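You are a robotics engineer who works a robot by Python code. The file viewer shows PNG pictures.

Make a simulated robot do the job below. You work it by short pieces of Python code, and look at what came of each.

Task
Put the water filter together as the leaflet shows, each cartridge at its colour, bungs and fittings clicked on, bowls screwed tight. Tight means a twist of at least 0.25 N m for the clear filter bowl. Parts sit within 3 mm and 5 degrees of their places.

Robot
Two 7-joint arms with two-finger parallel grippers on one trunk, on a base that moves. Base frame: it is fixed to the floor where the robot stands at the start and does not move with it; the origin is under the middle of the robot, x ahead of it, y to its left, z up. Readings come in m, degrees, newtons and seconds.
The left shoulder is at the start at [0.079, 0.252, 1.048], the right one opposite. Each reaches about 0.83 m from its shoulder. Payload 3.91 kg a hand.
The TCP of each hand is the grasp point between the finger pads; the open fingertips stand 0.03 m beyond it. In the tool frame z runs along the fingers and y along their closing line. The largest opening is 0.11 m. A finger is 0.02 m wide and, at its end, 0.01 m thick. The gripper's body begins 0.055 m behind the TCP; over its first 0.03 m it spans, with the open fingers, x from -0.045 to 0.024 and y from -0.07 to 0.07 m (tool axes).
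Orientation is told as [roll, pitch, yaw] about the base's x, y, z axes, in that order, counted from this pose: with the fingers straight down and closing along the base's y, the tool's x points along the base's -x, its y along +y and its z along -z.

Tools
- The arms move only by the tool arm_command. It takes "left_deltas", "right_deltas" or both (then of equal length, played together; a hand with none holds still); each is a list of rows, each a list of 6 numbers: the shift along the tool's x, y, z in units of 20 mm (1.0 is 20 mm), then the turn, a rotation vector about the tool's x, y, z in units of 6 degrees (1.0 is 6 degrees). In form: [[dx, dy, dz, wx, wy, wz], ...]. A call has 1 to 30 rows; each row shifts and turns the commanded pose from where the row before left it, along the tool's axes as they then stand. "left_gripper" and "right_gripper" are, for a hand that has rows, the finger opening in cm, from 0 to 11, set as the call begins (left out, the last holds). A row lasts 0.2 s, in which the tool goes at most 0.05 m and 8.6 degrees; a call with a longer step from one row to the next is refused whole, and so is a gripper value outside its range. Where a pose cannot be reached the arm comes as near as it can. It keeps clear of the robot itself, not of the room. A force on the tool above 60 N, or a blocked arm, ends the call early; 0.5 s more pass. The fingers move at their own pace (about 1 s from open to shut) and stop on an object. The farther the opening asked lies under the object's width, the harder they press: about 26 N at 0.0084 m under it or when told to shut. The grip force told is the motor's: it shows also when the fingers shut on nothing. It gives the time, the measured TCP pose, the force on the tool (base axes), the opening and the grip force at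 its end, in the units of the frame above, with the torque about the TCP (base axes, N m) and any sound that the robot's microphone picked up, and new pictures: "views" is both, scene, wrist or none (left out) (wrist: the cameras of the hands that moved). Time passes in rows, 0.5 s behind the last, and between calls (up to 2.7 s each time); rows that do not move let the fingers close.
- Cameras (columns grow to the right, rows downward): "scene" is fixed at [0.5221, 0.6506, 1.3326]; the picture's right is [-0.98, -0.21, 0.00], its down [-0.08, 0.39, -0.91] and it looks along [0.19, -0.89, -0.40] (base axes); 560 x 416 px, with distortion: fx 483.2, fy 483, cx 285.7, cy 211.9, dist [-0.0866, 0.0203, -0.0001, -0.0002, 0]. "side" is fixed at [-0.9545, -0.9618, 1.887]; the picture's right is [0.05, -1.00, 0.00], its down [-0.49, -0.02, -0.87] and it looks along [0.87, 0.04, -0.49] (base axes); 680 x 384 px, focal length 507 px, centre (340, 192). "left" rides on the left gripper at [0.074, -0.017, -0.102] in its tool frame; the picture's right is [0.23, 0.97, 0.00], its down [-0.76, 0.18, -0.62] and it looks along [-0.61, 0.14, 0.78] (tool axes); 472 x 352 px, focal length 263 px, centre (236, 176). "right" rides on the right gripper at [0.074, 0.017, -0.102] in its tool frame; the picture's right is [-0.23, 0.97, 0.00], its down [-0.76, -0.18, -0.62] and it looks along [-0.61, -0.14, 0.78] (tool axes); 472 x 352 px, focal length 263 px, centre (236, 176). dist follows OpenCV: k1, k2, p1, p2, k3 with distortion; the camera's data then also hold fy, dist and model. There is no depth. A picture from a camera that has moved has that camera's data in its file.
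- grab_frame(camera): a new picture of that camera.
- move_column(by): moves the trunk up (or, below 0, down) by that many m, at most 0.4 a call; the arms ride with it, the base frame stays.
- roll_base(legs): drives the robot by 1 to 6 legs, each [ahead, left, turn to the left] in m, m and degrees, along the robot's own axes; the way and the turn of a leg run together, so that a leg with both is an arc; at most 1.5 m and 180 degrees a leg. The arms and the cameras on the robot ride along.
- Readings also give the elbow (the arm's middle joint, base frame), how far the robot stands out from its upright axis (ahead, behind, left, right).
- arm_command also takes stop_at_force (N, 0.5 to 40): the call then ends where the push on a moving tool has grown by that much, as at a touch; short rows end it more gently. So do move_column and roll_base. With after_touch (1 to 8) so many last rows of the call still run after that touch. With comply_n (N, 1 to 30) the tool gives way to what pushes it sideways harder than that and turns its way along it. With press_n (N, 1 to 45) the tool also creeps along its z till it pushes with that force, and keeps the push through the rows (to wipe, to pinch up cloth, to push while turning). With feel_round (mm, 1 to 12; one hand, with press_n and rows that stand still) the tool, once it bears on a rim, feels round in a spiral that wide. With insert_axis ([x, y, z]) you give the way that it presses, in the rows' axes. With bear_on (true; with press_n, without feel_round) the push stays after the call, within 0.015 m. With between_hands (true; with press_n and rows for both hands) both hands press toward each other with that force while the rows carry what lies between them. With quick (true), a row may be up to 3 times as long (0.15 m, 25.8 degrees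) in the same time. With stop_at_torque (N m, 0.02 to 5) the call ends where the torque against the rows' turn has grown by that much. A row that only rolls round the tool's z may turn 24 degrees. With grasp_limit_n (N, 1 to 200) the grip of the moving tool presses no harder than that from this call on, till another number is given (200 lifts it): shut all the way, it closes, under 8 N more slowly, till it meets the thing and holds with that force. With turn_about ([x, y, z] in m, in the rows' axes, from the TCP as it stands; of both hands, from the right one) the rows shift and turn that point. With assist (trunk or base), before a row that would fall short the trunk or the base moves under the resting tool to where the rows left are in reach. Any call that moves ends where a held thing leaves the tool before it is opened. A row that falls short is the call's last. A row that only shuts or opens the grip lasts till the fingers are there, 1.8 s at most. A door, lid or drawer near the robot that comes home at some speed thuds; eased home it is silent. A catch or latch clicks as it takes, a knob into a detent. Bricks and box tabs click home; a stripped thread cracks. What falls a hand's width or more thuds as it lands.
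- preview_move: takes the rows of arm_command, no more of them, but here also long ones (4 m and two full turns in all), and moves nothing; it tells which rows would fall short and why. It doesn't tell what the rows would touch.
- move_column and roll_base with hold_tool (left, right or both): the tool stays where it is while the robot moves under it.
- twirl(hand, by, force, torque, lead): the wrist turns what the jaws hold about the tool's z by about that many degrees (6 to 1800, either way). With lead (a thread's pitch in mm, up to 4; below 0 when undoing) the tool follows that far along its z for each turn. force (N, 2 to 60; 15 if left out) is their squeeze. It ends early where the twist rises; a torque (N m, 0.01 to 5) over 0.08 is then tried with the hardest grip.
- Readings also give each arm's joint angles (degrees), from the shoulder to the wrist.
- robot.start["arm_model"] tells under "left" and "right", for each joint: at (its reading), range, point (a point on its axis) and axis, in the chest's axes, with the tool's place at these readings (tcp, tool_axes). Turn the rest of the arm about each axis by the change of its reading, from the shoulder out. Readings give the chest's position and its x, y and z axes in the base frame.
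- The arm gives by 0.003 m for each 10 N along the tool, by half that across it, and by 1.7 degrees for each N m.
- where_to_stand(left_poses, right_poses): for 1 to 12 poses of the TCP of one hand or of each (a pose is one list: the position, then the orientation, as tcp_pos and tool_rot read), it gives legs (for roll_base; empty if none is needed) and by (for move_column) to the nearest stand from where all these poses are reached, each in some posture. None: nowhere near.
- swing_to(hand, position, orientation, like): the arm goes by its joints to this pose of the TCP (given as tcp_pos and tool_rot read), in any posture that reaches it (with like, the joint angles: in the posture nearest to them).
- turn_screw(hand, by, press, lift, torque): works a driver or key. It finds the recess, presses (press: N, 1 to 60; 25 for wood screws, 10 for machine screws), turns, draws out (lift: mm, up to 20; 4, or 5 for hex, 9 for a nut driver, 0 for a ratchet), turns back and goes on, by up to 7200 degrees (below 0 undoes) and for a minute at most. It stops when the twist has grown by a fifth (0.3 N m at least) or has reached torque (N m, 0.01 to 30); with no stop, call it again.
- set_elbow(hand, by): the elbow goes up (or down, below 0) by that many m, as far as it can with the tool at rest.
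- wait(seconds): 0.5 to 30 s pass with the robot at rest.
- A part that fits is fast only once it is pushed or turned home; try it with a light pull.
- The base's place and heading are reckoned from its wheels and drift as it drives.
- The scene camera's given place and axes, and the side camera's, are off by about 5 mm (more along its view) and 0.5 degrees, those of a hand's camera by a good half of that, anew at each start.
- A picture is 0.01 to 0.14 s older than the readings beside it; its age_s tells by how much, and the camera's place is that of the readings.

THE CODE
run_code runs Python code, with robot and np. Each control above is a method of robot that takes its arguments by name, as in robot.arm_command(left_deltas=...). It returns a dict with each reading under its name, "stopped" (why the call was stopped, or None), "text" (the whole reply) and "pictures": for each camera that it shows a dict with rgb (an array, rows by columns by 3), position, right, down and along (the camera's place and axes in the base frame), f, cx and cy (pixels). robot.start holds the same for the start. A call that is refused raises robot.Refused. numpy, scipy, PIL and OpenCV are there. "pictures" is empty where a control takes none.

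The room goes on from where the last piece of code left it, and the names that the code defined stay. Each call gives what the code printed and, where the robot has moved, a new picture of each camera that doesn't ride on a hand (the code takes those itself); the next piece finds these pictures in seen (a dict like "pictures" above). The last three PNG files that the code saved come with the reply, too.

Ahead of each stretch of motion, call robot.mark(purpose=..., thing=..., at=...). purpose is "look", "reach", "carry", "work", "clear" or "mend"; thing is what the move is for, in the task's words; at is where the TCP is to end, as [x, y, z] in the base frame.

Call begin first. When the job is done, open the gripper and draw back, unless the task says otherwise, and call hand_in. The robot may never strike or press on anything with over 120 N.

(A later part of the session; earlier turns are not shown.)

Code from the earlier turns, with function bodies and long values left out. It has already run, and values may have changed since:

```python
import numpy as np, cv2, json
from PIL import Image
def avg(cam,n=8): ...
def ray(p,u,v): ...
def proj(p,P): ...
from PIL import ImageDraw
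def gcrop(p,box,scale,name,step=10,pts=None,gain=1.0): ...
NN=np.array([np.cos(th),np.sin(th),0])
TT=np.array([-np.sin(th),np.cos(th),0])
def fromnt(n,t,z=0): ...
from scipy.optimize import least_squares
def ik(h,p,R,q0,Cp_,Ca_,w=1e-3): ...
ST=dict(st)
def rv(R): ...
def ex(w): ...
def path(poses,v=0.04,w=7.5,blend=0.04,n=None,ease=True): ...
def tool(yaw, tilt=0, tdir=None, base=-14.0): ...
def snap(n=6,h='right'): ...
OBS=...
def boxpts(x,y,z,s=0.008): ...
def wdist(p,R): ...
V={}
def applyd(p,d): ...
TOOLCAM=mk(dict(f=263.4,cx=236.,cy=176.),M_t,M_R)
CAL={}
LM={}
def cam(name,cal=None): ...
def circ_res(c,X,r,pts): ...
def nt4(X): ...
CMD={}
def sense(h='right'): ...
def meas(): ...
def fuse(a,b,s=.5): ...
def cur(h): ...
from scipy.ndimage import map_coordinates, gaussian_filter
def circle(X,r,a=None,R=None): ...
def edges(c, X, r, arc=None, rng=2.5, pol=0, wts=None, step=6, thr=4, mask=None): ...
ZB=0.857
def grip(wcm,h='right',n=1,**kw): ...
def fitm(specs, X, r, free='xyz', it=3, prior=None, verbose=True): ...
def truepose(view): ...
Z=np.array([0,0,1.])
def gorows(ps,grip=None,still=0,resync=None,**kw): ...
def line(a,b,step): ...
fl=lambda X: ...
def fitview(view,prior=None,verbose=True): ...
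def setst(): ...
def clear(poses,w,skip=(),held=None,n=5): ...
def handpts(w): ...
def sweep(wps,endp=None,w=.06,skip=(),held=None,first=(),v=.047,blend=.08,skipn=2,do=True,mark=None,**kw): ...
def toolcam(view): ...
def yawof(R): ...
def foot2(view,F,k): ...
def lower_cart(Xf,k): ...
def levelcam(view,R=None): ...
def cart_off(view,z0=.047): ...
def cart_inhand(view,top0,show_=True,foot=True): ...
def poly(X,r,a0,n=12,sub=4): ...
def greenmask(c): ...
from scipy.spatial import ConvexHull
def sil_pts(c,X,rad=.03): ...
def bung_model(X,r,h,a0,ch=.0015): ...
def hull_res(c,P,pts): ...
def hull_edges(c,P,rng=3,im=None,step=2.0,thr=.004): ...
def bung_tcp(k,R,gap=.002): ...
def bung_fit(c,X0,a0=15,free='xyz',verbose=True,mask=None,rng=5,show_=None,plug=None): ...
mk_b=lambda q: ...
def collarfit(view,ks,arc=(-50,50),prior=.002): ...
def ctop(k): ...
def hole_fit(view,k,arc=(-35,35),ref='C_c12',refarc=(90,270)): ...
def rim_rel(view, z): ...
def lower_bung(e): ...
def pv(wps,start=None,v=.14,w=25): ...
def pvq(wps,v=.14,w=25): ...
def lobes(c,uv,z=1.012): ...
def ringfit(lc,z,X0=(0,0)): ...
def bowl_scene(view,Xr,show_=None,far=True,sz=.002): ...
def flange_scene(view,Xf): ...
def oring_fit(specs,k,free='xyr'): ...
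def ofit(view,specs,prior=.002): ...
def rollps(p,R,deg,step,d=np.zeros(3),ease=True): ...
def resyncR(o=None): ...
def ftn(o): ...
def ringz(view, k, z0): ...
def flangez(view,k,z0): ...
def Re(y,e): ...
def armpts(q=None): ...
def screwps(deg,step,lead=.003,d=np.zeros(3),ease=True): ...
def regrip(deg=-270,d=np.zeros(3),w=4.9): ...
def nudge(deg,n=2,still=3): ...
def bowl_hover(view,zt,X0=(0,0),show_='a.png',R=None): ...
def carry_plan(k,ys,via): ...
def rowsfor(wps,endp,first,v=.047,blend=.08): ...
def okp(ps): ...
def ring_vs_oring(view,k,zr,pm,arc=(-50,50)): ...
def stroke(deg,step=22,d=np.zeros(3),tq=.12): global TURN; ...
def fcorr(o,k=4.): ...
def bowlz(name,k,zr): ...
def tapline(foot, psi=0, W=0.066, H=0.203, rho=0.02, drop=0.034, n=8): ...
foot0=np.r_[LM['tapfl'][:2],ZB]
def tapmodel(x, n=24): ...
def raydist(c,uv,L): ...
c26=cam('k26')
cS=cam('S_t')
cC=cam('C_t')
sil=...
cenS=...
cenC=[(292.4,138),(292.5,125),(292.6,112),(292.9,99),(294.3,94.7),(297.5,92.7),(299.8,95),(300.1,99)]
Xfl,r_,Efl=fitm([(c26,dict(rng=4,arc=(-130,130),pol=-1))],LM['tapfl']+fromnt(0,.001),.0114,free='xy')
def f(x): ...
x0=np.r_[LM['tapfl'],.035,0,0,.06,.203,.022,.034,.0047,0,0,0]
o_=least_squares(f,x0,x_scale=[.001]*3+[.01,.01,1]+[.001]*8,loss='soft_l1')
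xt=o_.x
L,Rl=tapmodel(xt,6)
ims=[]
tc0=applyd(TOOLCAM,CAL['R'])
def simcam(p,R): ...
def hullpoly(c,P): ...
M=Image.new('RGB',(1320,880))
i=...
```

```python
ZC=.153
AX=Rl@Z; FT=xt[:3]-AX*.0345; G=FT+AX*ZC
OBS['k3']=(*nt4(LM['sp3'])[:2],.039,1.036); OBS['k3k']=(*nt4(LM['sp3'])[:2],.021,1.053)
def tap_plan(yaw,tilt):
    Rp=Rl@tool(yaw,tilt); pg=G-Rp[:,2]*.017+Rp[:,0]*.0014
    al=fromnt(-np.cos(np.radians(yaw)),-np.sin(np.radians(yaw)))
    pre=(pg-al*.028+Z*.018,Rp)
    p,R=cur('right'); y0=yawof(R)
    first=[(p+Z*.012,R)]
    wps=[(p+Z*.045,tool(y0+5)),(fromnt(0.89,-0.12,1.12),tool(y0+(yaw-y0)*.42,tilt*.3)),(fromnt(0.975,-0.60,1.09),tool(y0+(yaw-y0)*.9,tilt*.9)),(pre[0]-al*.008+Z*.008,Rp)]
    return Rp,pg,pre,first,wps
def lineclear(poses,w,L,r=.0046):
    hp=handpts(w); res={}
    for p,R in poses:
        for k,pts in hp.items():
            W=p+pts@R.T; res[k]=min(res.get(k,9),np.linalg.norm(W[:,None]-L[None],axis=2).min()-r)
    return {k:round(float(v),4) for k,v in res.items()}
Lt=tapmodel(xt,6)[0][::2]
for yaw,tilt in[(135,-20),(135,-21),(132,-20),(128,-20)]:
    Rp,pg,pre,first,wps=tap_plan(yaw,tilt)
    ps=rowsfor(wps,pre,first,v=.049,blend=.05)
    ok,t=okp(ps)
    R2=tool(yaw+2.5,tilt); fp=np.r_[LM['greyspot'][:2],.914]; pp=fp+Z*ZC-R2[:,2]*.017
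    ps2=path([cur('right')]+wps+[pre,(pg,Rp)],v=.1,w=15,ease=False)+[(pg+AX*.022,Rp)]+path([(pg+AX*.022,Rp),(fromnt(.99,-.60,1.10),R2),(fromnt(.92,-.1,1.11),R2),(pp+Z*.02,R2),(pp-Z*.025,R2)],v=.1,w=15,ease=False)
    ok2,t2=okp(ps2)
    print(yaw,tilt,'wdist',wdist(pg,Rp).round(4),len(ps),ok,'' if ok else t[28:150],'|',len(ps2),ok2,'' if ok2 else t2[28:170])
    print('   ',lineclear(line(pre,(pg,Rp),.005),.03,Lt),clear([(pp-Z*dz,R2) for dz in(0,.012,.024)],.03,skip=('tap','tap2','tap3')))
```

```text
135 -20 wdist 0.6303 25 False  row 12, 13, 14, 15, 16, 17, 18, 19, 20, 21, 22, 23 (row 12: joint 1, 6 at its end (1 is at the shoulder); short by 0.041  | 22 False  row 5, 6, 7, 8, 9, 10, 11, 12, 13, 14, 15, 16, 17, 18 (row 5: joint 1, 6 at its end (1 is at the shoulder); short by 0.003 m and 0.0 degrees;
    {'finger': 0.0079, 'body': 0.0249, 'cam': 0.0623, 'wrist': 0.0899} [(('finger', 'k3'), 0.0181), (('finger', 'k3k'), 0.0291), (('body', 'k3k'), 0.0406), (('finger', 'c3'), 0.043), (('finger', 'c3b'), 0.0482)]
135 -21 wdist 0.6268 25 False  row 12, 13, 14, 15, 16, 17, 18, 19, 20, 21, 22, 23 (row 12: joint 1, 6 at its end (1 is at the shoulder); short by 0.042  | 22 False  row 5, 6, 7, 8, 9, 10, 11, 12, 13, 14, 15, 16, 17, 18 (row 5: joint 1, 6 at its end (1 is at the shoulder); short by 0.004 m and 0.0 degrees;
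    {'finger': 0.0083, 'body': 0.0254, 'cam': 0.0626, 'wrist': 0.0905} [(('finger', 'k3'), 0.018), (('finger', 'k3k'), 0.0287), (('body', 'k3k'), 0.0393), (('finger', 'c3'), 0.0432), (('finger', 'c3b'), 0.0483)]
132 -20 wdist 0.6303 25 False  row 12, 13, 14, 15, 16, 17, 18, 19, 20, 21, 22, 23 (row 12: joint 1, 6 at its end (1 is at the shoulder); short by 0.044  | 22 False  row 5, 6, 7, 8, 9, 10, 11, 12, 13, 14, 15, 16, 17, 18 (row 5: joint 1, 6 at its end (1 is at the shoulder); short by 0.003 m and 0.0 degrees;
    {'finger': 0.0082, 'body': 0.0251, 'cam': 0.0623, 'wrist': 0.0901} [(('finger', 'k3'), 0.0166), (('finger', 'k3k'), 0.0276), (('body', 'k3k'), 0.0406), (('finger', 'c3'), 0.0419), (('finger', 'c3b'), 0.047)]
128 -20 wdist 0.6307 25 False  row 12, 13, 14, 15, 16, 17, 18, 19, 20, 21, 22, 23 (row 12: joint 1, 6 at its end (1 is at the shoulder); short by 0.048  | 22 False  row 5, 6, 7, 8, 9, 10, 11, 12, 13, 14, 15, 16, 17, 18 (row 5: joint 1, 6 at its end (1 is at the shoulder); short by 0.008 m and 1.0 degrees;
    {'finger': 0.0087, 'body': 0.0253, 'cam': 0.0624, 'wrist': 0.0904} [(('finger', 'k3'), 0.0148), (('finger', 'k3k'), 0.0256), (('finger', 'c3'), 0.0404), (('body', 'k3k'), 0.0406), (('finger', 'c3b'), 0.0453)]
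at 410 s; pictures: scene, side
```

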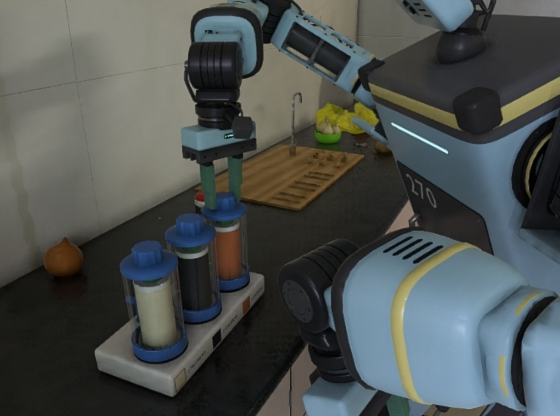

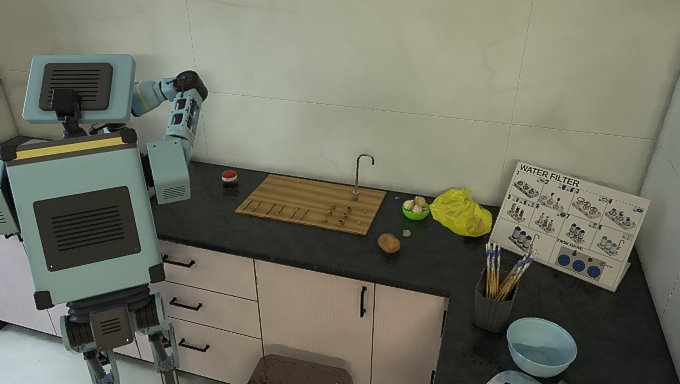

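```python
def tap_plan2(yaw,tilt,v1,v2,f1,f2):
    Rp,pg,pre,first,wps=tap_plan(yaw,tilt); y0=yawof(cur('right')[1])
    wps[1]=(fromnt(*v1),tool(y0+(yaw-y0)*f1,0)); wps[2]=(fromnt(*v2),tool(y0+(yaw-y0)*f2,-tilt*.7,tdir=yaw-180))
    return Rp,pg,pre,first,wps
for v1 in[(0.89,-0.12,1.10),(0.96,-0.10,1.10),(1.02,-0.10,1.09),(1.0,-0.15,1.06)]:
    for v2 in[(0.99,-0.58,1.06),(1.02,-0.55,1.06)]:
        Rp,pg,pre,first,wps=tap_plan2(135,-21,v1,v2,.42,.88)
        ps=rowsfor(wps,pre,first,v=.049,blend=.07); ps+=line(pre,(pg,Rp),.02)
        ok,t=okp(ps); print(v1,v2,len(ps),ok,'' if ok else t[28:190])
```

```text
(0.89, -0.12, 1.1) (0.99, -0.58, 1.06) 27 True 
(0.89, -0.12, 1.1) (1.02, -0.55, 1.06) 27 True 
(0.96, -0.1, 1.1) (0.99, -0.58, 1.06) 28 True 
(0.96, -0.1, 1.1) (1.02, -0.55, 1.06) 27 True 
(1.02, -0.1, 1.09) (0.99, -0.58, 1.06) 28 True 
(1.02, -0.1, 1.09) (1.02, -0.55, 1.06) 27 True 
(1.0, -0.15, 1.06) (0.99, -0.58, 1.06) 28 True 
(1.0, -0.15, 1.06) (1.02, -0.55, 1.06) 28 True
at 410 s; pictures: scene, side
```

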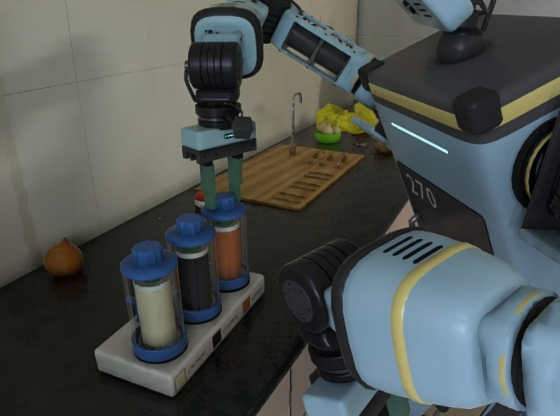

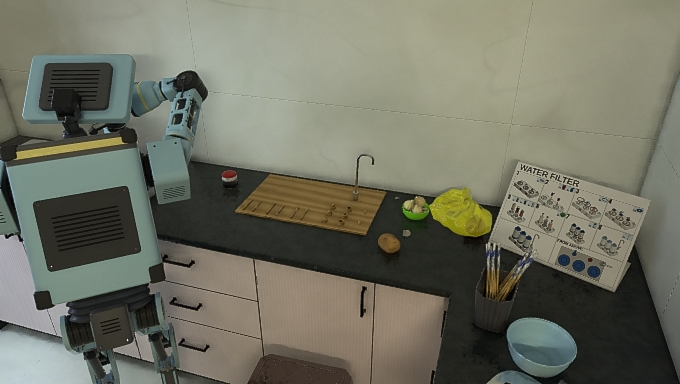

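```python
Rp,pg,pre,first,wps=tap_plan2(135,-21,(0.96,-0.10,1.10),(1.0,-0.58,1.06),.42,.88)
R2=tool(137.5,-21); fp=np.r_[LM['greyspot'][:2],.914]; pp=fp+Z*ZC-R2[:,2]*.017; print(nt4(pp),nt4(pg))
out=path([cur('right')]+first+wps+[pre,(pg,Rp)],v=.1,w=14,ease=False)+[(pg+AX*.022,Rp)]
for v1,v2 in[((1.0,-.60,1.08),(.93,-.12,1.10)),((1.02,-.60,1.06),(1.0,-.12,1.09)),((1.02,-.60,1.06),(1.04,-.1,1.09)),((1.0,-.6,1.06),(.9,-.1,1.09))]:
    back=path([out[-1],(fromnt(*v1),R2),(fromnt(*v2),R2),(pp+Z*.012+fromnt(.01,-.02),R2),(pp,R2),(pp-Z*.025,R2)],v=.07,w=15,ease=False)
    ok,t=okp(out+back); print(v1,v2,len(out+back),ok,'' if ok else t[28:220])
Ca=np.array(ST['chest axes']).T; Cp=np.array(ST['chest position'])
print(ik('right',pg,Rp,[120,115,-90,35,90,-80,-150],Cp,Ca)); print(ik('right',pp,R2,[150,35,-110,105,110,-95,-10],Cp,Ca))
```

```text
[0.818  0.138  1.0829] [ 1.0392 -0.6937  1.0278]
(1.0, -0.6, 1.08) (0.93, -0.12, 1.1) 26 False  row 21, 26 (row 21: joint 6 at its end (1 is at the shoulder); short by 0.043 m and 0.0 degrees; another posture of the arm reaches the last pose; with assist the robot looks for a place from
(1.02, -0.6, 1.06) (1.0, -0.12, 1.09) 27 True 
(1.02, -0.6, 1.06) (1.04, -0.1, 1.09) 27 True 
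(1.0, -0.6, 1.06) (0.9, -0.1, 1.09) 26 False  row 21, 26 (row 21: joint 6 at its end (1 is at the shoulder); short by 0.031 m and 0.0 degrees; another posture of the arm reaches the last pose; with assist the robot looks for a place from
(array([ 110.88357437,  103.94008534,  -74.97773992,   36.47298796,
         76.39415273,  -79.31563333, -161.79724603]), np.float64(1.8671731129225057e-06), np.float64(0.00048350705197680816))
(array([ 144.71840508,   25.09056931, -111.25337826,  101.52972357,
        105.96781152,  -96.94024556,  -27.6886135 ]), np.float64(4.779892773736057e-07), np.float64(0.0001743082218549927))
at 410 s; pictures: scene, side
```

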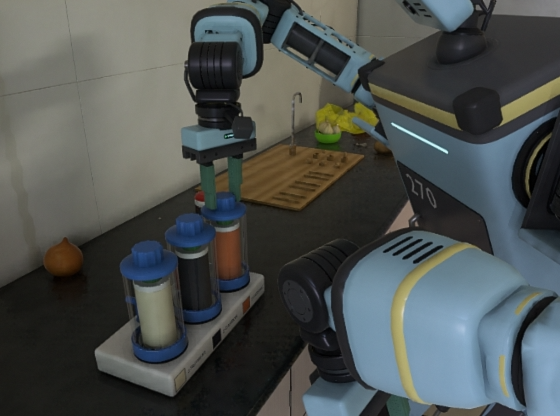

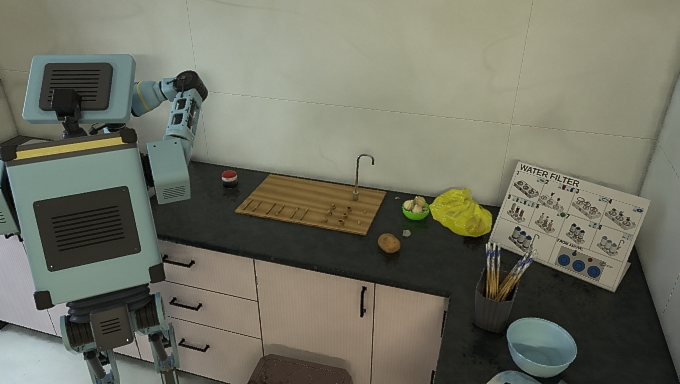

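```python
p,R=cur('right')
robot.mark(purpose='clear',thing='clear filter bowl',at=fl(p+Z*.04))
o=grip(5.0); f=fuse(meas(),sense()); CMD['right']=f
Rp,pg,pre,first,wps=tap_plan2(135,-21,(0.96,-0.10,1.10),(1.0,-0.58,1.06),.42,.88)
print(lineclear(path(wps[1:]+[pre],v=.01,blend=.07)[-25:],.05,Lt))
o=sweep(wps,pre,w=.05,first=first,blend=.07,skipn=1,v=.049,skip=('tap','tap2','tap3'),mark=('reach','tap',pg))
if o:
    V['t1']=snap(); pm=fuse(meas(),sense()); V['C_t1']=avg('scene',10); V['S_t1']=avg('side',10)
    fitview('t1',prior=(pm[0],.001),verbose=False); c=cam('t1')
    gcrop(c,(0,0,472,352),2.5,'a.png',step=40,pts=np.vstack([proj(c,Lt),proj(c,circle(xt[:3],.0114,np.arange(0,360,30)))]),gain=1.2)
```

```text
right t 410.5 pos [0.7697, -0.0282, 1.0698] rot [0.2, 0.0, -34.1] F [0.4, -1.0, 0.5] T [0.02, -0.01, 0.01] w 0.0497 gf 0.1 q [150.0, 27.0, -115.7, 109.1, 118.0, -73.8, 131.7] stopped: None
  >> right joints allow a turn about the tool's z of: [60.0, -310.0]
{'finger': 0.0233, 'body': 0.0551, 'cam': 0.0845, 'wrist': 0.1163}
clear [(('finger', 'k3k'), 0.0166), (('finger', 'k3'), 0.0332), (('finger', 'k2'), 0.0399), (('finger', 'k2k'), 0.0433), (('finger', 'c3b'), 0.0531)]
26 every row is in reach
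right t 416.1 pos [0.8246, -0.9019, 1.0424] rot [-1.2, 18.5, 120.4] F [0.7, 0.5, -0.7] T [-0.01, 0.03, -0.01] w 0.0497 gf 0.0 q [109.8, 111.3, -76.7, 51.8, 77.9, -81.3, -153.6] stopped: None
  >> right joints allow a turn about the tool's z of: [330.0, -20.0]
  rows 26 read-cmd [-0.7 -1.4 -2.1] [ 0.23  0.18 -0.17] nt [ 1.0187 -0.6752  1.0436]
at 416 s; pictures: scene, side, a.png
```

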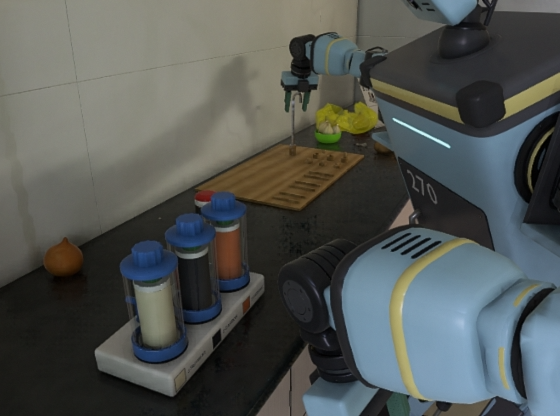

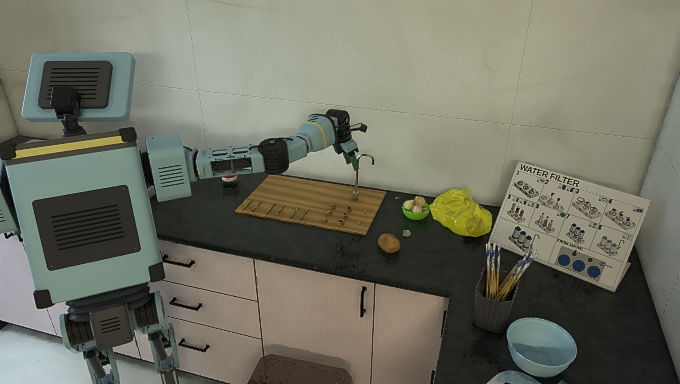

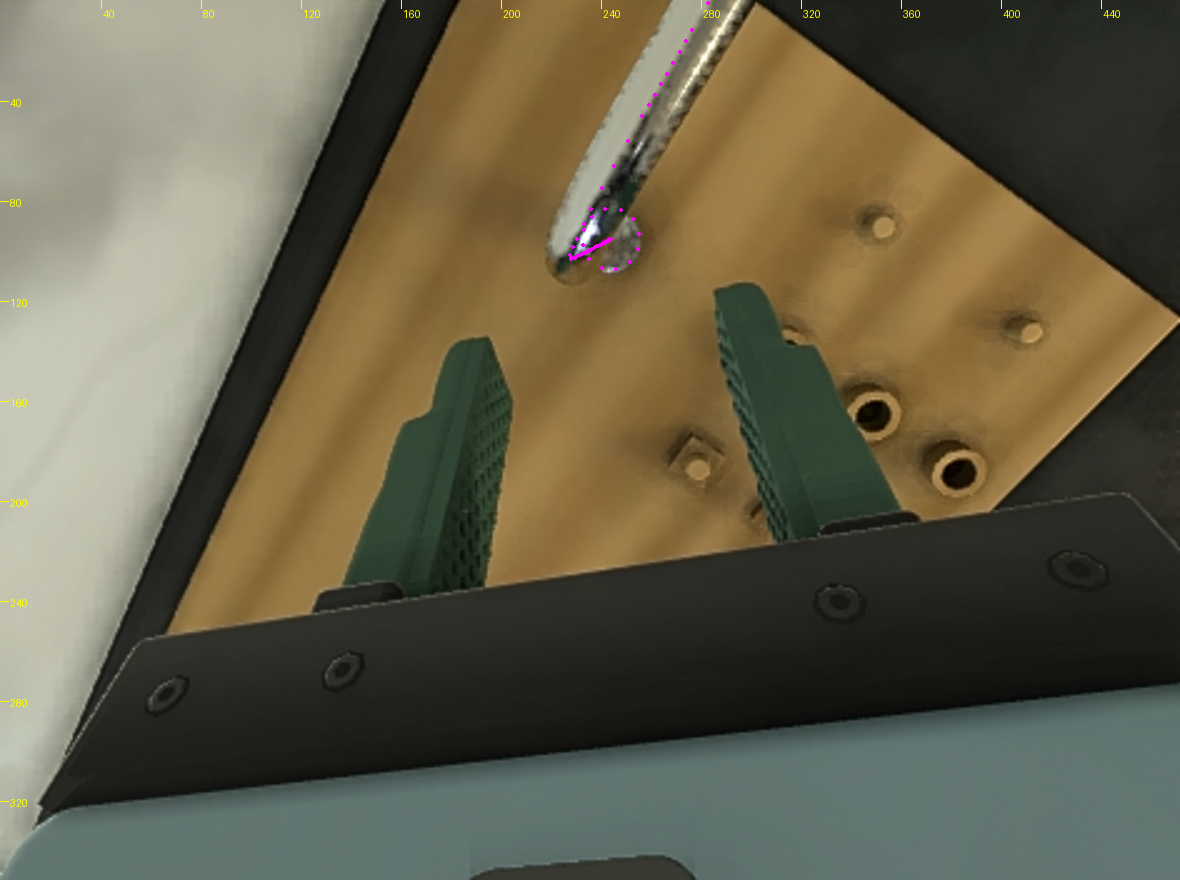

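```python
def tube_edges(c,L,r,sel,rng=3,sides=(1,-1),thr=6,mask=None):
    im=c['rgb'].astype(float); Q=proj(c,L); dep=(L-c['position'])@c['along']; s=np.arange(-rng-1,rng+1.01,.25); out=[]
    for i in sel:
        if i<1 or i>=len(L)-1 or dep[i]<.02: continue
        T3=L[i+1]-L[i-1]; v=L[i]-c['position']; n3=np.cross(T3,v)
        if np.linalg.norm(n3)<.25*np.linalg.norm(T3)*np.linalg.norm(v): continue
        n3/=np.linalg.norm(n3)
        for sg in sides:
            q=proj(c,L[i]+sg*r*n3)[0]; n=q-Q[i]; n/=np.linalg.norm(n); t=np.array([-n[1],n[0]])
            if not(4<q[0]<467 and 4<q[1]<347) or (mask is not None and not mask(q)): continue
            prof=0
            for k in(-1,0,1):
                pp=q+k*t+s[:,None]*n; prof=prof+np.stack([map_coordinates(im[:,:,ch],[pp[:,1],pp[:,0]],order=1,mode='nearest') for ch in range(3)],1)/3
            g=gaussian_filter(prof,(2.4,0),order=(1,0),mode='nearest')*4; m=np.linalg.norm(g,axis=1); m[:4]=m[-4:]=-1e9; j=int(np.argmax(m))
            if m[j]<thr or j<=4 or j>=len(s)-5: continue
            out.append(q+n*(s[j]+.25*(m[j-1]-m[j+1])/(2*(m[j-1]-2*m[j]+m[j+1]))))
    return np.array(out)
c=cam('t1')
gcrop(c,(200,0,320,125),8,'a.png',gain=1.3)
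```

```text
at 416 s; pictures: a.png
```

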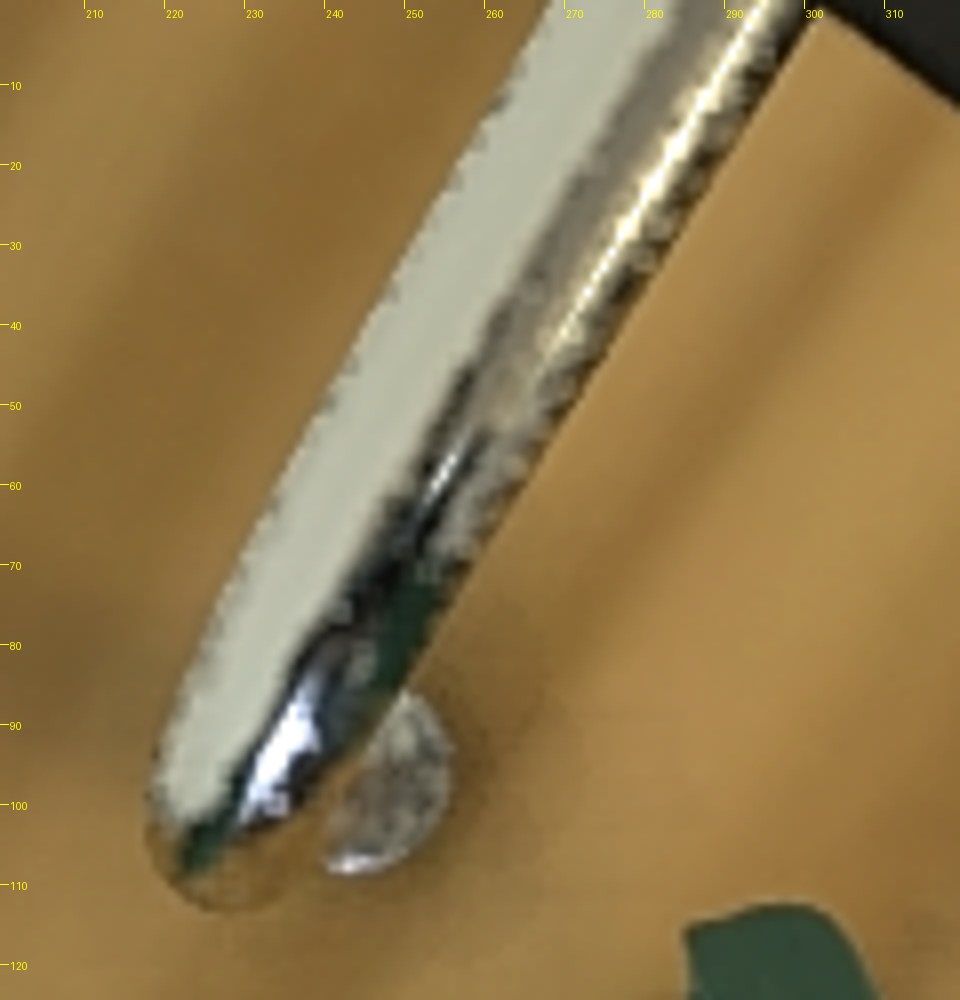

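```python
sil1=[(267.3,.5),(256.3,20),(244.3,42),(233.8,61.5),(225.2,80),(219.8,91.5),(217.6,102),(219.5,108.5),(227,113.3),(301.5,2),(288.7,22),(275.7,43),(263.2,63),(253.5,80)]
fl1=np.array([(250.5,86),(254.5,90.5),(256,96),(255,102),(251,106.7),(245,109),(241,108.5)])
def f(x):
    L,Rl_=tapmodel(x,10); dc=x[11:14]; d1=x[14:17]
    return np.r_[(raydist(c26,sil,L+dc)-x[10])/.0003,(raydist(c,sil1,L+d1)-x[10])/.0002,raydist(cS,cenS,L)/.0012,raydist(cC,cenC,L)/.0008,(proj(cS,L[-1])[0]-[372.4,164.2])/.3,(proj(cC,L[-1])[0]-[300.1,102.2])/.3,
       circ_res(c,x[:3]+d1,.0114,fl1)/.3,(x[:3]+dc-Xfl)/.0004,(x[:3]-LM['tapfl'])/.001,dc/.0015,d1/.0012]
o_=least_squares(f,np.r_[xt[:14],0,0,0],x_scale=[.001]*3+[.01,.01,1]+[.001]*11,loss='soft_l1'); x2=o_.x
print(nt4(x2[:3]),'lean',np.degrees(x2[3:5]).round(2),'psi',x2[5].round(2),x2[6:11].round(4),'d1',(nt4(x2[14:17])*1000).round(1),np.median(np.abs(o_.fun)).round(2))
L2,Rl2=tapmodel(x2,6); L2=L2+x2[14:17]
pt=truepose('t1'); AX=Rl2@Z; G=x2[:3]+x2[14:17]+AX*(ZC-.0345)
print('G from tcp',(nt4(G-pt[0])*1000).round(1),'tool',(pt[1].T@(G-pt[0])*1000).round(1),'axis in tool',(pt[1].T@AX).round(3))
gcrop(c,(200,0,320,125),8,'a.png',gain=1.3,pts=np.vstack([proj(c,L2),proj(c,circle(x2[:3]+x2[14:17],.0114,np.arange(0,360,15))),sil1]))
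```

```text
[ 1.0404 -0.6911  0.8939] lean [2.68 1.14] psi 0.35 [0.0606 0.2036 0.0251 0.0345 0.0047] d1 [-0.9  0.3  0.5] 0.44
G from tcp [ 22.9 -21.2 -31.4] tool [19.6 -0.7 39.7] axis in tool [ 0.362 -0.001 -0.932]
at 416 s; pictures: a.png
```

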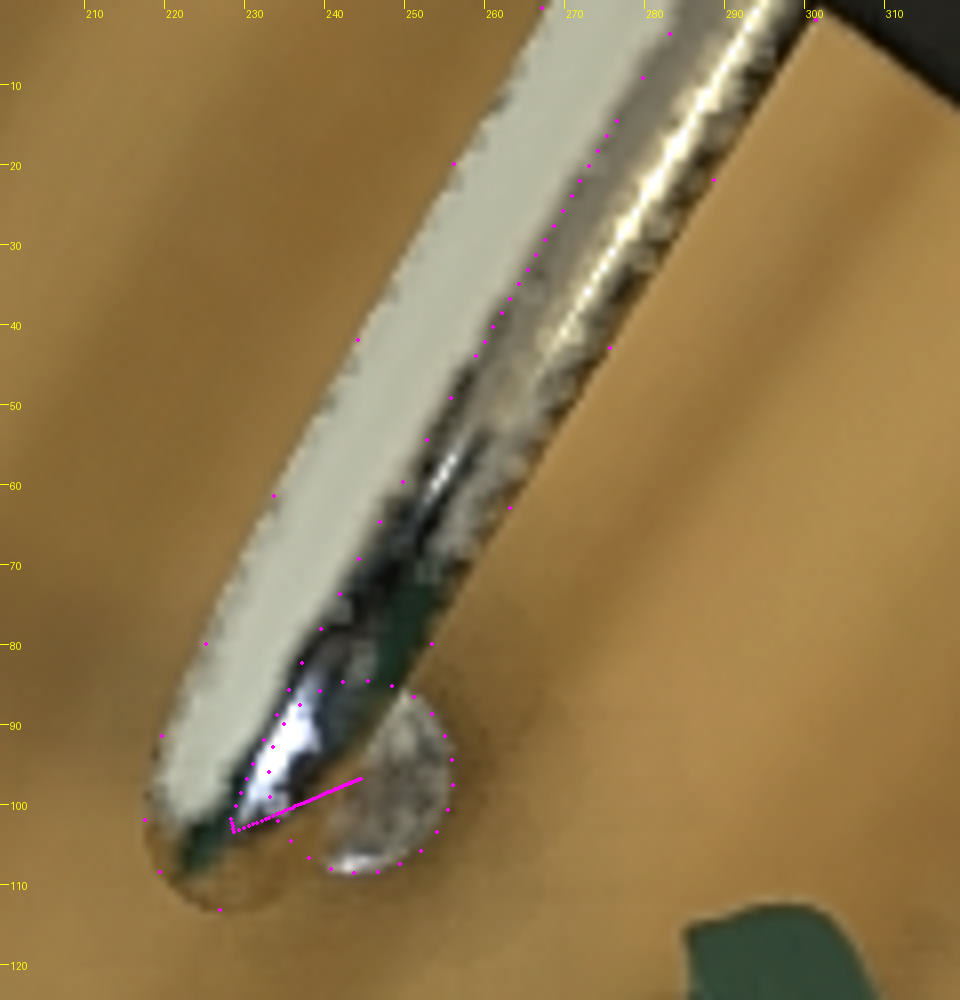

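```python
p,R=cur('right')
d=R@(pt[1].T@(G-pt[0])-np.array([-.0014,-.0002,.017])); print((nt4(d)*1000).round(1))
ps=path([(p,R),(p+d,R)],v=.01)
print(lineclear([(pt[0]+(q-p),pt[1]) for q,_ in ps],.028,L2[::2]))
ok,t=okp(ps); print(t)
if ok:
    o=gorows(ps,grip=2.8)
    V['t2']=snap(); pm=fuse(meas(),sense()); fitview('t2',prior=(pt[0]+d,.001),verbose=False); c=cam('t2')
    gcrop(c,(190,0,350,200),5,'a.png',step=20,pts=np.vstack([proj(c,L2[::2]),proj(c,circle(x2[:3]+x2[14:17],.0114,np.arange(0,360,30)))]),gain=1.3)
```

```text
[ 19.8 -18.7 -14.7]
{'finger': 0.0073, 'body': 0.0267, 'cam': 0.0638, 'wrist': 0.0918}
every row is in reach
right t 417.4 pos [0.8406, -0.9237, 1.0267] rot [-1.2, 18.5, 120.5] F [0.1, 0.7, 0.2] T [0.02, 0.03, -0.03] w 0.0278 gf 0.0 q [109.4, 103.5, -76.3, 35.7, 78.2, -78.4, -161.8] stopped: None
  >> right joints allow a turn about the tool's z of: [330.0, -10.0]
  rows 5 read-cmd [ 0.2 -0.3 -3.7] [ 0.19  0.15 -0.07] nt [ 1.0393 -0.6929  1.0274]
at 417 s; pictures: scene, side, a.png
```

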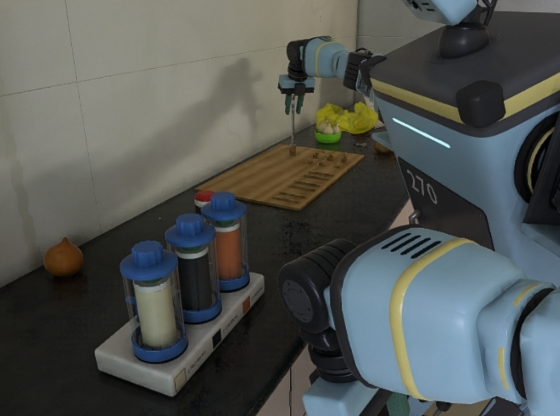

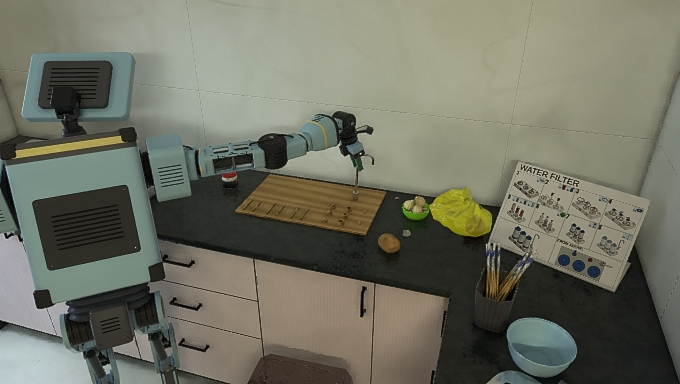

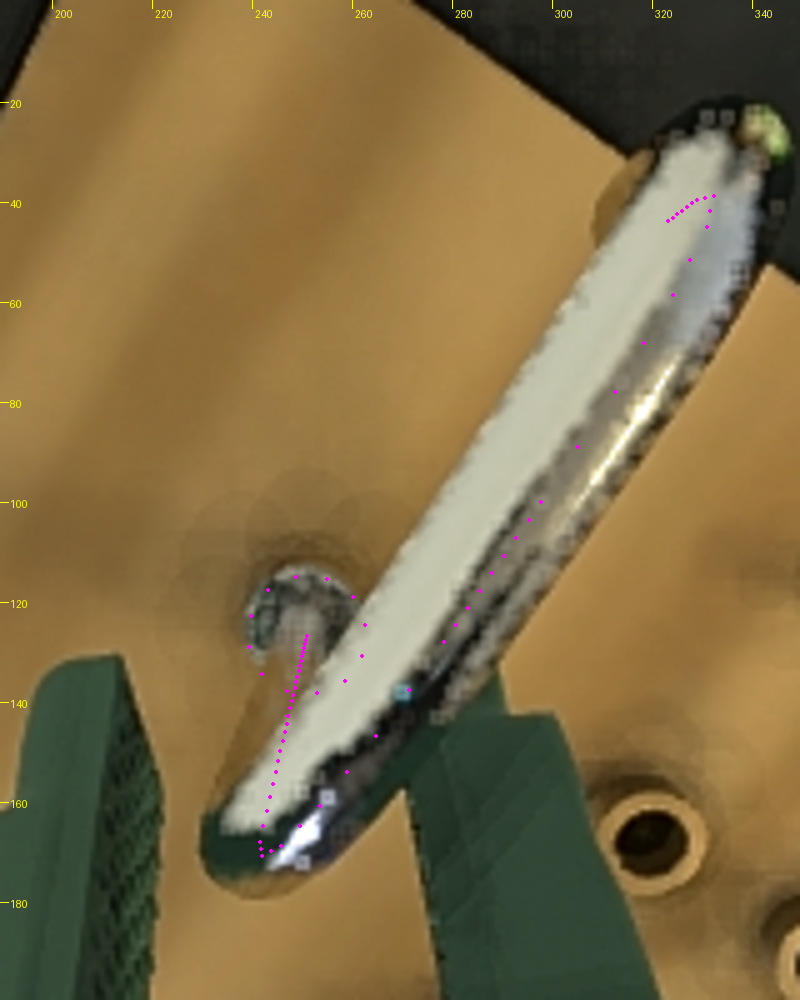

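```python
import inspect
o=grip(0,n=2); ftn(o)
V['t3']=snap()
from PIL import Image
print(V['t3'].keys())
im=np.hstack([V['t2']['rgb'],V['t3']['rgb']]).astype(np.uint8)
Image.fromarray(im).resize((im.shape[1]*2,im.shape[0]*2),Image.LANCZOS).save('a.png')
m=meas(); c=sense(); print(nt4(m[0]),nt4(c[0]),nt4(cur('right')[0]))
print(np.degrees(rv(m[1]@Rp.T)),np.degrees(rv(c[1]@Rp.T)))
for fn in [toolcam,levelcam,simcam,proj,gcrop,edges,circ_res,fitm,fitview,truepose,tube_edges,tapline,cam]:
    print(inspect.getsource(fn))
```

```text
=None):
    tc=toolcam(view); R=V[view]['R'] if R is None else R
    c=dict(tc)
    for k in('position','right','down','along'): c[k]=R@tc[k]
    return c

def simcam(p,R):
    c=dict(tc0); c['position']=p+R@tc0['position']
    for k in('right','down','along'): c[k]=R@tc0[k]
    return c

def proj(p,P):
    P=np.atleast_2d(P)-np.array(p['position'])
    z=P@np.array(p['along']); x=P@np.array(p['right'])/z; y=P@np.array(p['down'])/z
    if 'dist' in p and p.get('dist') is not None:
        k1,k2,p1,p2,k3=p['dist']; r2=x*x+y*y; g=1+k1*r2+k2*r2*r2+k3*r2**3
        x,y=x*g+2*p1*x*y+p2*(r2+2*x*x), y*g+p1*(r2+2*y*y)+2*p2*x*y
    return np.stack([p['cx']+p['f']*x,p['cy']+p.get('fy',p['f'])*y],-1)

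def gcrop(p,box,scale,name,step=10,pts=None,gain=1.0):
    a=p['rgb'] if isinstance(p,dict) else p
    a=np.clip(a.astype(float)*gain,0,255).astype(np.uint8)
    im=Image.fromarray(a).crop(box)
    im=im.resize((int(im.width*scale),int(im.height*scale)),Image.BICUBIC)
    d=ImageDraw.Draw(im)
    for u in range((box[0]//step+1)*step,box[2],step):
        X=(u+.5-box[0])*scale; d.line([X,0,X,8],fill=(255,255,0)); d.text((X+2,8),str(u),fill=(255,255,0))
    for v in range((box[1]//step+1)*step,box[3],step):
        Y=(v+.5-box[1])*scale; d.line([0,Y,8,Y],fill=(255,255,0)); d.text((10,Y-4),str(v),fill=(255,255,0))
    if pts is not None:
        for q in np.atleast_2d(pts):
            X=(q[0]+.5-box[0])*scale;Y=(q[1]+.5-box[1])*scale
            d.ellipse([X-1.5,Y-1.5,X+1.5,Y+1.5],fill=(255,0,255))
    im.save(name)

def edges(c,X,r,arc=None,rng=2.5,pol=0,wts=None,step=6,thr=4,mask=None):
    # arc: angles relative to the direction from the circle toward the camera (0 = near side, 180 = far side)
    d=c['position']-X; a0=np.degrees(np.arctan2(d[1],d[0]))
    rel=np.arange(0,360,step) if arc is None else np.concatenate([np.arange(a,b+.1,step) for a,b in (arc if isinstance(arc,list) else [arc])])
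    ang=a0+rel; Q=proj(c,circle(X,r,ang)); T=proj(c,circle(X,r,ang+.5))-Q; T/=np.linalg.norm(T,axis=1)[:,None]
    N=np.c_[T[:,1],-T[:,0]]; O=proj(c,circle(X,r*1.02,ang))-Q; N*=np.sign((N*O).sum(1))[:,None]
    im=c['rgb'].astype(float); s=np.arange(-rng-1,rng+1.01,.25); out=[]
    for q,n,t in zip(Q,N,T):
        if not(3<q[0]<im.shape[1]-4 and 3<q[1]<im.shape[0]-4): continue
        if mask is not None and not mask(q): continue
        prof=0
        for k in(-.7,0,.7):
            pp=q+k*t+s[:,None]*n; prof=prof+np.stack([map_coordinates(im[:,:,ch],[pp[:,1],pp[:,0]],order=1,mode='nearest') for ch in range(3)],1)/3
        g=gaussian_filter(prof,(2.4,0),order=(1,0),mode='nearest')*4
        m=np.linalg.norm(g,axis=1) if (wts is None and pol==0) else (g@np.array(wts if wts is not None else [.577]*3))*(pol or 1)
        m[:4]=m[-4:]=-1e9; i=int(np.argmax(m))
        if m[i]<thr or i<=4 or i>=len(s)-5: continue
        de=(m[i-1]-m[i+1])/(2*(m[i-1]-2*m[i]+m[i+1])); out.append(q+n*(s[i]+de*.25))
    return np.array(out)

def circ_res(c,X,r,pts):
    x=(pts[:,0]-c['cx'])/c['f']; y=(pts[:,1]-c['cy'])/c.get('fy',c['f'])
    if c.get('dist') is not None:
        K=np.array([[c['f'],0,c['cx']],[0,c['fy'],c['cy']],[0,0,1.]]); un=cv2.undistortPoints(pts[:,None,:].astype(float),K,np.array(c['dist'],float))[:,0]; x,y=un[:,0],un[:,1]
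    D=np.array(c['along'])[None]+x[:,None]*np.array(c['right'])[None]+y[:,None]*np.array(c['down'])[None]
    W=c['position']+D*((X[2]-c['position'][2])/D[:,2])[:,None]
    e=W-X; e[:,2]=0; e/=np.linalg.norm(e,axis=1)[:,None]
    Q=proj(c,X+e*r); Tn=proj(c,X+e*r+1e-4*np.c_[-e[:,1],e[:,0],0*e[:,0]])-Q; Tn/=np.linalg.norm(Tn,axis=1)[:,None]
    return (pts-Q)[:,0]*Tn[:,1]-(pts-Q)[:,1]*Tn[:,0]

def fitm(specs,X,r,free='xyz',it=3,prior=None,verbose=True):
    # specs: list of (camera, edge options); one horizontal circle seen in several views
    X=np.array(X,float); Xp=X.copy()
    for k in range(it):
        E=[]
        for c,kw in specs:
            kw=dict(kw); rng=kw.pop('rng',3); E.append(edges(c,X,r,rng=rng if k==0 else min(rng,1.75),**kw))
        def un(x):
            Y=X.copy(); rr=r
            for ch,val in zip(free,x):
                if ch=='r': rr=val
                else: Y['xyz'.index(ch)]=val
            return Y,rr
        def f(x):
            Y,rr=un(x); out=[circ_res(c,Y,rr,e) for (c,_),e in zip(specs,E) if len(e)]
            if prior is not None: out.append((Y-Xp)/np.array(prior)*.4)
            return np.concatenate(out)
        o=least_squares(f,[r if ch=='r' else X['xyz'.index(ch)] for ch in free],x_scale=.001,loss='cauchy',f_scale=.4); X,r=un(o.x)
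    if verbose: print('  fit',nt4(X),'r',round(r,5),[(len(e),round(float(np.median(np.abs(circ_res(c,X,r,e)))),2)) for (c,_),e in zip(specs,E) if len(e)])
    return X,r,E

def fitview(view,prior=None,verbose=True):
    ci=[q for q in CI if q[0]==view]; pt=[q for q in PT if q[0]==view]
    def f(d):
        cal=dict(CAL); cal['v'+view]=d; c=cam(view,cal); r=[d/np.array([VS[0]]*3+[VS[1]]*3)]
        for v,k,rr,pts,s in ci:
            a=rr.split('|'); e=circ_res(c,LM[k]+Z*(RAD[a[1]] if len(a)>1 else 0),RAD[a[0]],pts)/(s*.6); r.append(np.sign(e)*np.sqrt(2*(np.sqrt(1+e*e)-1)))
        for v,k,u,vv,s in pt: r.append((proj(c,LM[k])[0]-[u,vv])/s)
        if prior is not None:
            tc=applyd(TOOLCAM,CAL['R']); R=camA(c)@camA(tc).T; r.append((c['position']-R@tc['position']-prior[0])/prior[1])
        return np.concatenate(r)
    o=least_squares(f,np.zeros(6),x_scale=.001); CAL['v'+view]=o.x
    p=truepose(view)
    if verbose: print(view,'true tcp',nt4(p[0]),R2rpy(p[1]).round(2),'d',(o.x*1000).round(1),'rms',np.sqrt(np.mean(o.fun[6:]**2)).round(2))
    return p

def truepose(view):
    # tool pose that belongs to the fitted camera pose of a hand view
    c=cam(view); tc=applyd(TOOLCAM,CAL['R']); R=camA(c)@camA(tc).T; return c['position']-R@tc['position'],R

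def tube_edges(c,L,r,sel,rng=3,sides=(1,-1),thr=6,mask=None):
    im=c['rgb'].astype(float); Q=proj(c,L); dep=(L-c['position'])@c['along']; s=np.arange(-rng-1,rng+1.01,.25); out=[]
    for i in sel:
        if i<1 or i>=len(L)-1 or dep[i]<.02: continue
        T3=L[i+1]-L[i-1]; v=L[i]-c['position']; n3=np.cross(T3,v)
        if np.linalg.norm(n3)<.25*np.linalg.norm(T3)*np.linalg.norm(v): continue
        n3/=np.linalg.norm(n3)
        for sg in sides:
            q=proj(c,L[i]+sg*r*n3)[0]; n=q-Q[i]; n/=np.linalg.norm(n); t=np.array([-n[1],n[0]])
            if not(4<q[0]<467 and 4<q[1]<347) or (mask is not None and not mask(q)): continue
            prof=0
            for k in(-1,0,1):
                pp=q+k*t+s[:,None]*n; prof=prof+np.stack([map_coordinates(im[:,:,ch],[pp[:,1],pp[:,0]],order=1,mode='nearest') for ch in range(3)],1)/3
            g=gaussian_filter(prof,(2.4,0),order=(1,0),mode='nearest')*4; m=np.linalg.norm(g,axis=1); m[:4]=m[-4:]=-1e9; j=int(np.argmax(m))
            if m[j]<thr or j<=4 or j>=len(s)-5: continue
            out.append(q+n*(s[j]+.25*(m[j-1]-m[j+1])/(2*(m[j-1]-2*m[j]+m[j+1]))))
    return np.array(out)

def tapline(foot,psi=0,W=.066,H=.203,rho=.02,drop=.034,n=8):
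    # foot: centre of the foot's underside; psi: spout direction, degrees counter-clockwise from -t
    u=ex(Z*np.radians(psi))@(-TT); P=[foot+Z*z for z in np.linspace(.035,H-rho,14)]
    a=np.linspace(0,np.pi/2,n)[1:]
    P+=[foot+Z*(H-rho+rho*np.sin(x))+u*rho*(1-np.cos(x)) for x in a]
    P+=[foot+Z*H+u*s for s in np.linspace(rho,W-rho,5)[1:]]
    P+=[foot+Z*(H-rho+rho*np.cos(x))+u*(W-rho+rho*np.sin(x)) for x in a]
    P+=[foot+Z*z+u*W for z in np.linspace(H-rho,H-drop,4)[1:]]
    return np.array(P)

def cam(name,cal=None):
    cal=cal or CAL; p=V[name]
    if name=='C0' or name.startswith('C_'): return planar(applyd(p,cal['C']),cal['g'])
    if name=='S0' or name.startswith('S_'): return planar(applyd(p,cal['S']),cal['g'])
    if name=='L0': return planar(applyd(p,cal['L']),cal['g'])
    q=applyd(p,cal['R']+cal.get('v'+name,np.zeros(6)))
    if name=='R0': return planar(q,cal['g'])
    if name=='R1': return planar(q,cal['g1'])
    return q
at 418 s; pictures: scene, side, a.png
```

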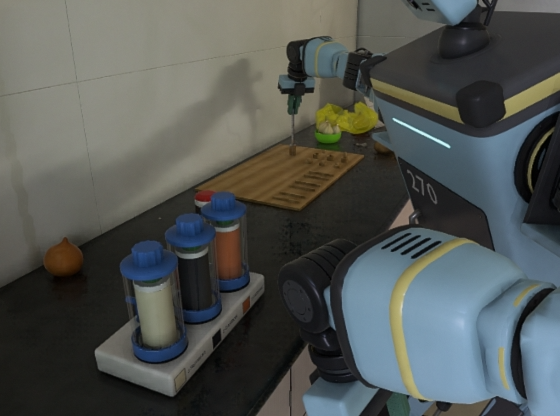

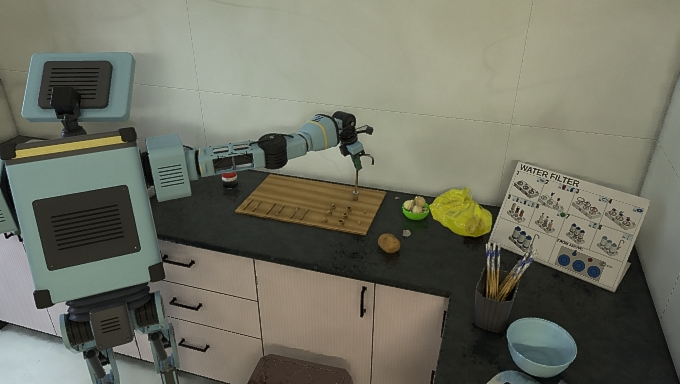

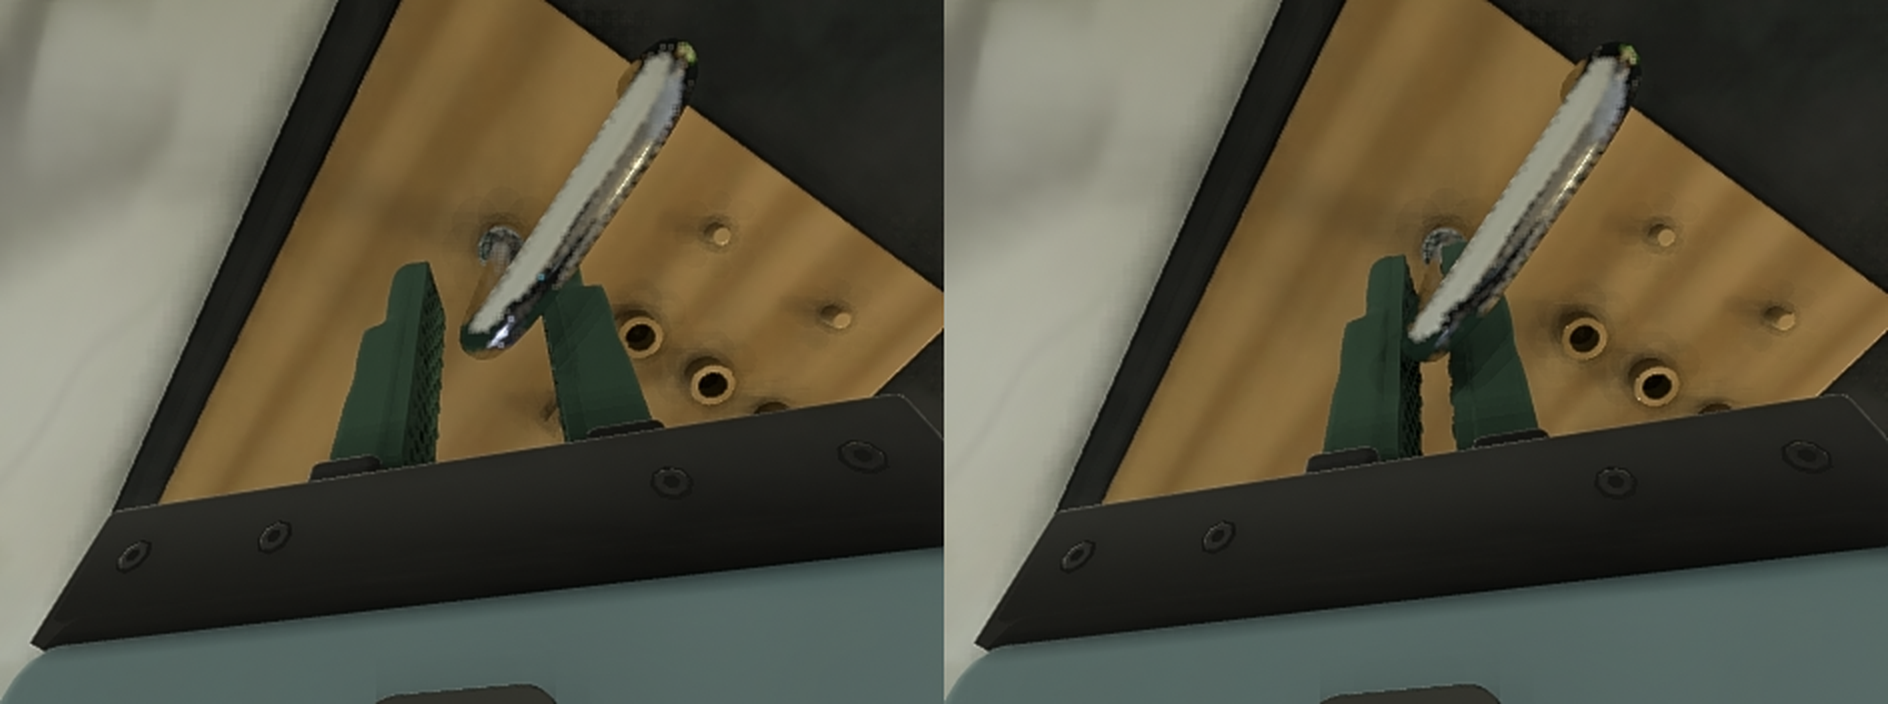

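```python
print(o['text'][:900]); ftn(o)
m=meas(); c=sense(); print(nt4(m[0]),nt4(c[0]),nt4(cur('right')[0]))
print(np.degrees(rv(m[1]@Rp.T)),np.degrees(rv(c[1]@Rp.T)))
print(x2, nt4(x2[:3]), AX, nt4(G))
gcrop(V['t3'],(200,80,320,200),7,'a.png',gain=1.3)
gcrop(V['t2'],(200,80,320,200),7,'b.png',gain=1.3)
```

```text
time_s: 418.4
left_tcp_pos: [0.4932, 0.3004, 0.9201]
left_tool_rot: [-0.1, 20.1, -23.0]
left_contact_force: [0.7, -0.4, -0.4]
left_mean force: [0.22, 0.14, 0.16]
left_torque: [0.02, -0.02, 0.02]
left_grip_width: 0.11
left_grip_force: 0.0
left_joint angles: [122.7, 59.4, -114.4, 127.5, -90.3, 93.1, -162.5]
left_elbow: [0.3117, 0.4445, 1.1867]
right_tcp_pos: [0.8405, -0.9237, 1.0268]
right_tool_rot: [-1.2, 18.5, 120.5]
right_contact_force: [0.7, -0.6, 0.3]
right_mean force: [-0.14, -0.11, 0.12]
right_torque: [-0.01, 0.04, -0.01]
right_grip_width: 0.0089
right_grip_force: 26.5
right_joint angles: [109.4, 103.5, -76.3, 35.8, 78.2, -78.4, -161.7]
right_elbow: [0.5972, -0.6485, 1.1784]
right joints allow a turn about the tool's z of: [330.0, -10.0]
trunk travel left (down, up): [-0.43, 0.085]
robot x, y, heading: [0.3266, -0.1347, 26.7]
stands out: [0.441, 0.28, 0.596, 0.997]
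chest position: [
  F nt [ 0.8 -0.4  0.3] T nt [-0.02  0.04 -0.01]
[ 1.039  -0.6929  1.0268] [ 1.0395 -0.6928  1.0281] [ 1.0392 -0.6926  1.031 ]
[ 0.24556916  0.18848501 -0.09056453] [ 0.09356165  0.12944444 -0.07239332]
[ 8.42265730e-01 -9.22270212e-01  8.93916290e-01  4.68304488e-02
  1.99114023e-02  3.47577328e-01  6.06271208e-02  2.03587835e-01
  2.50718061e-02  3.44841851e-02  4.67327466e-03  2.51661987e-04
  1.89531529e-03 -1.72858582e-03 -7.91765746e-04  5.48253842e-04
  5.08888437e-04] [ 1.0404 -0.6911  0.8939] [ 0.00798719 -0.0502347   0.9987055 ] [ 1.0418 -0.6963  1.0128]
at 418 s; pictures: a.png, b.png
```

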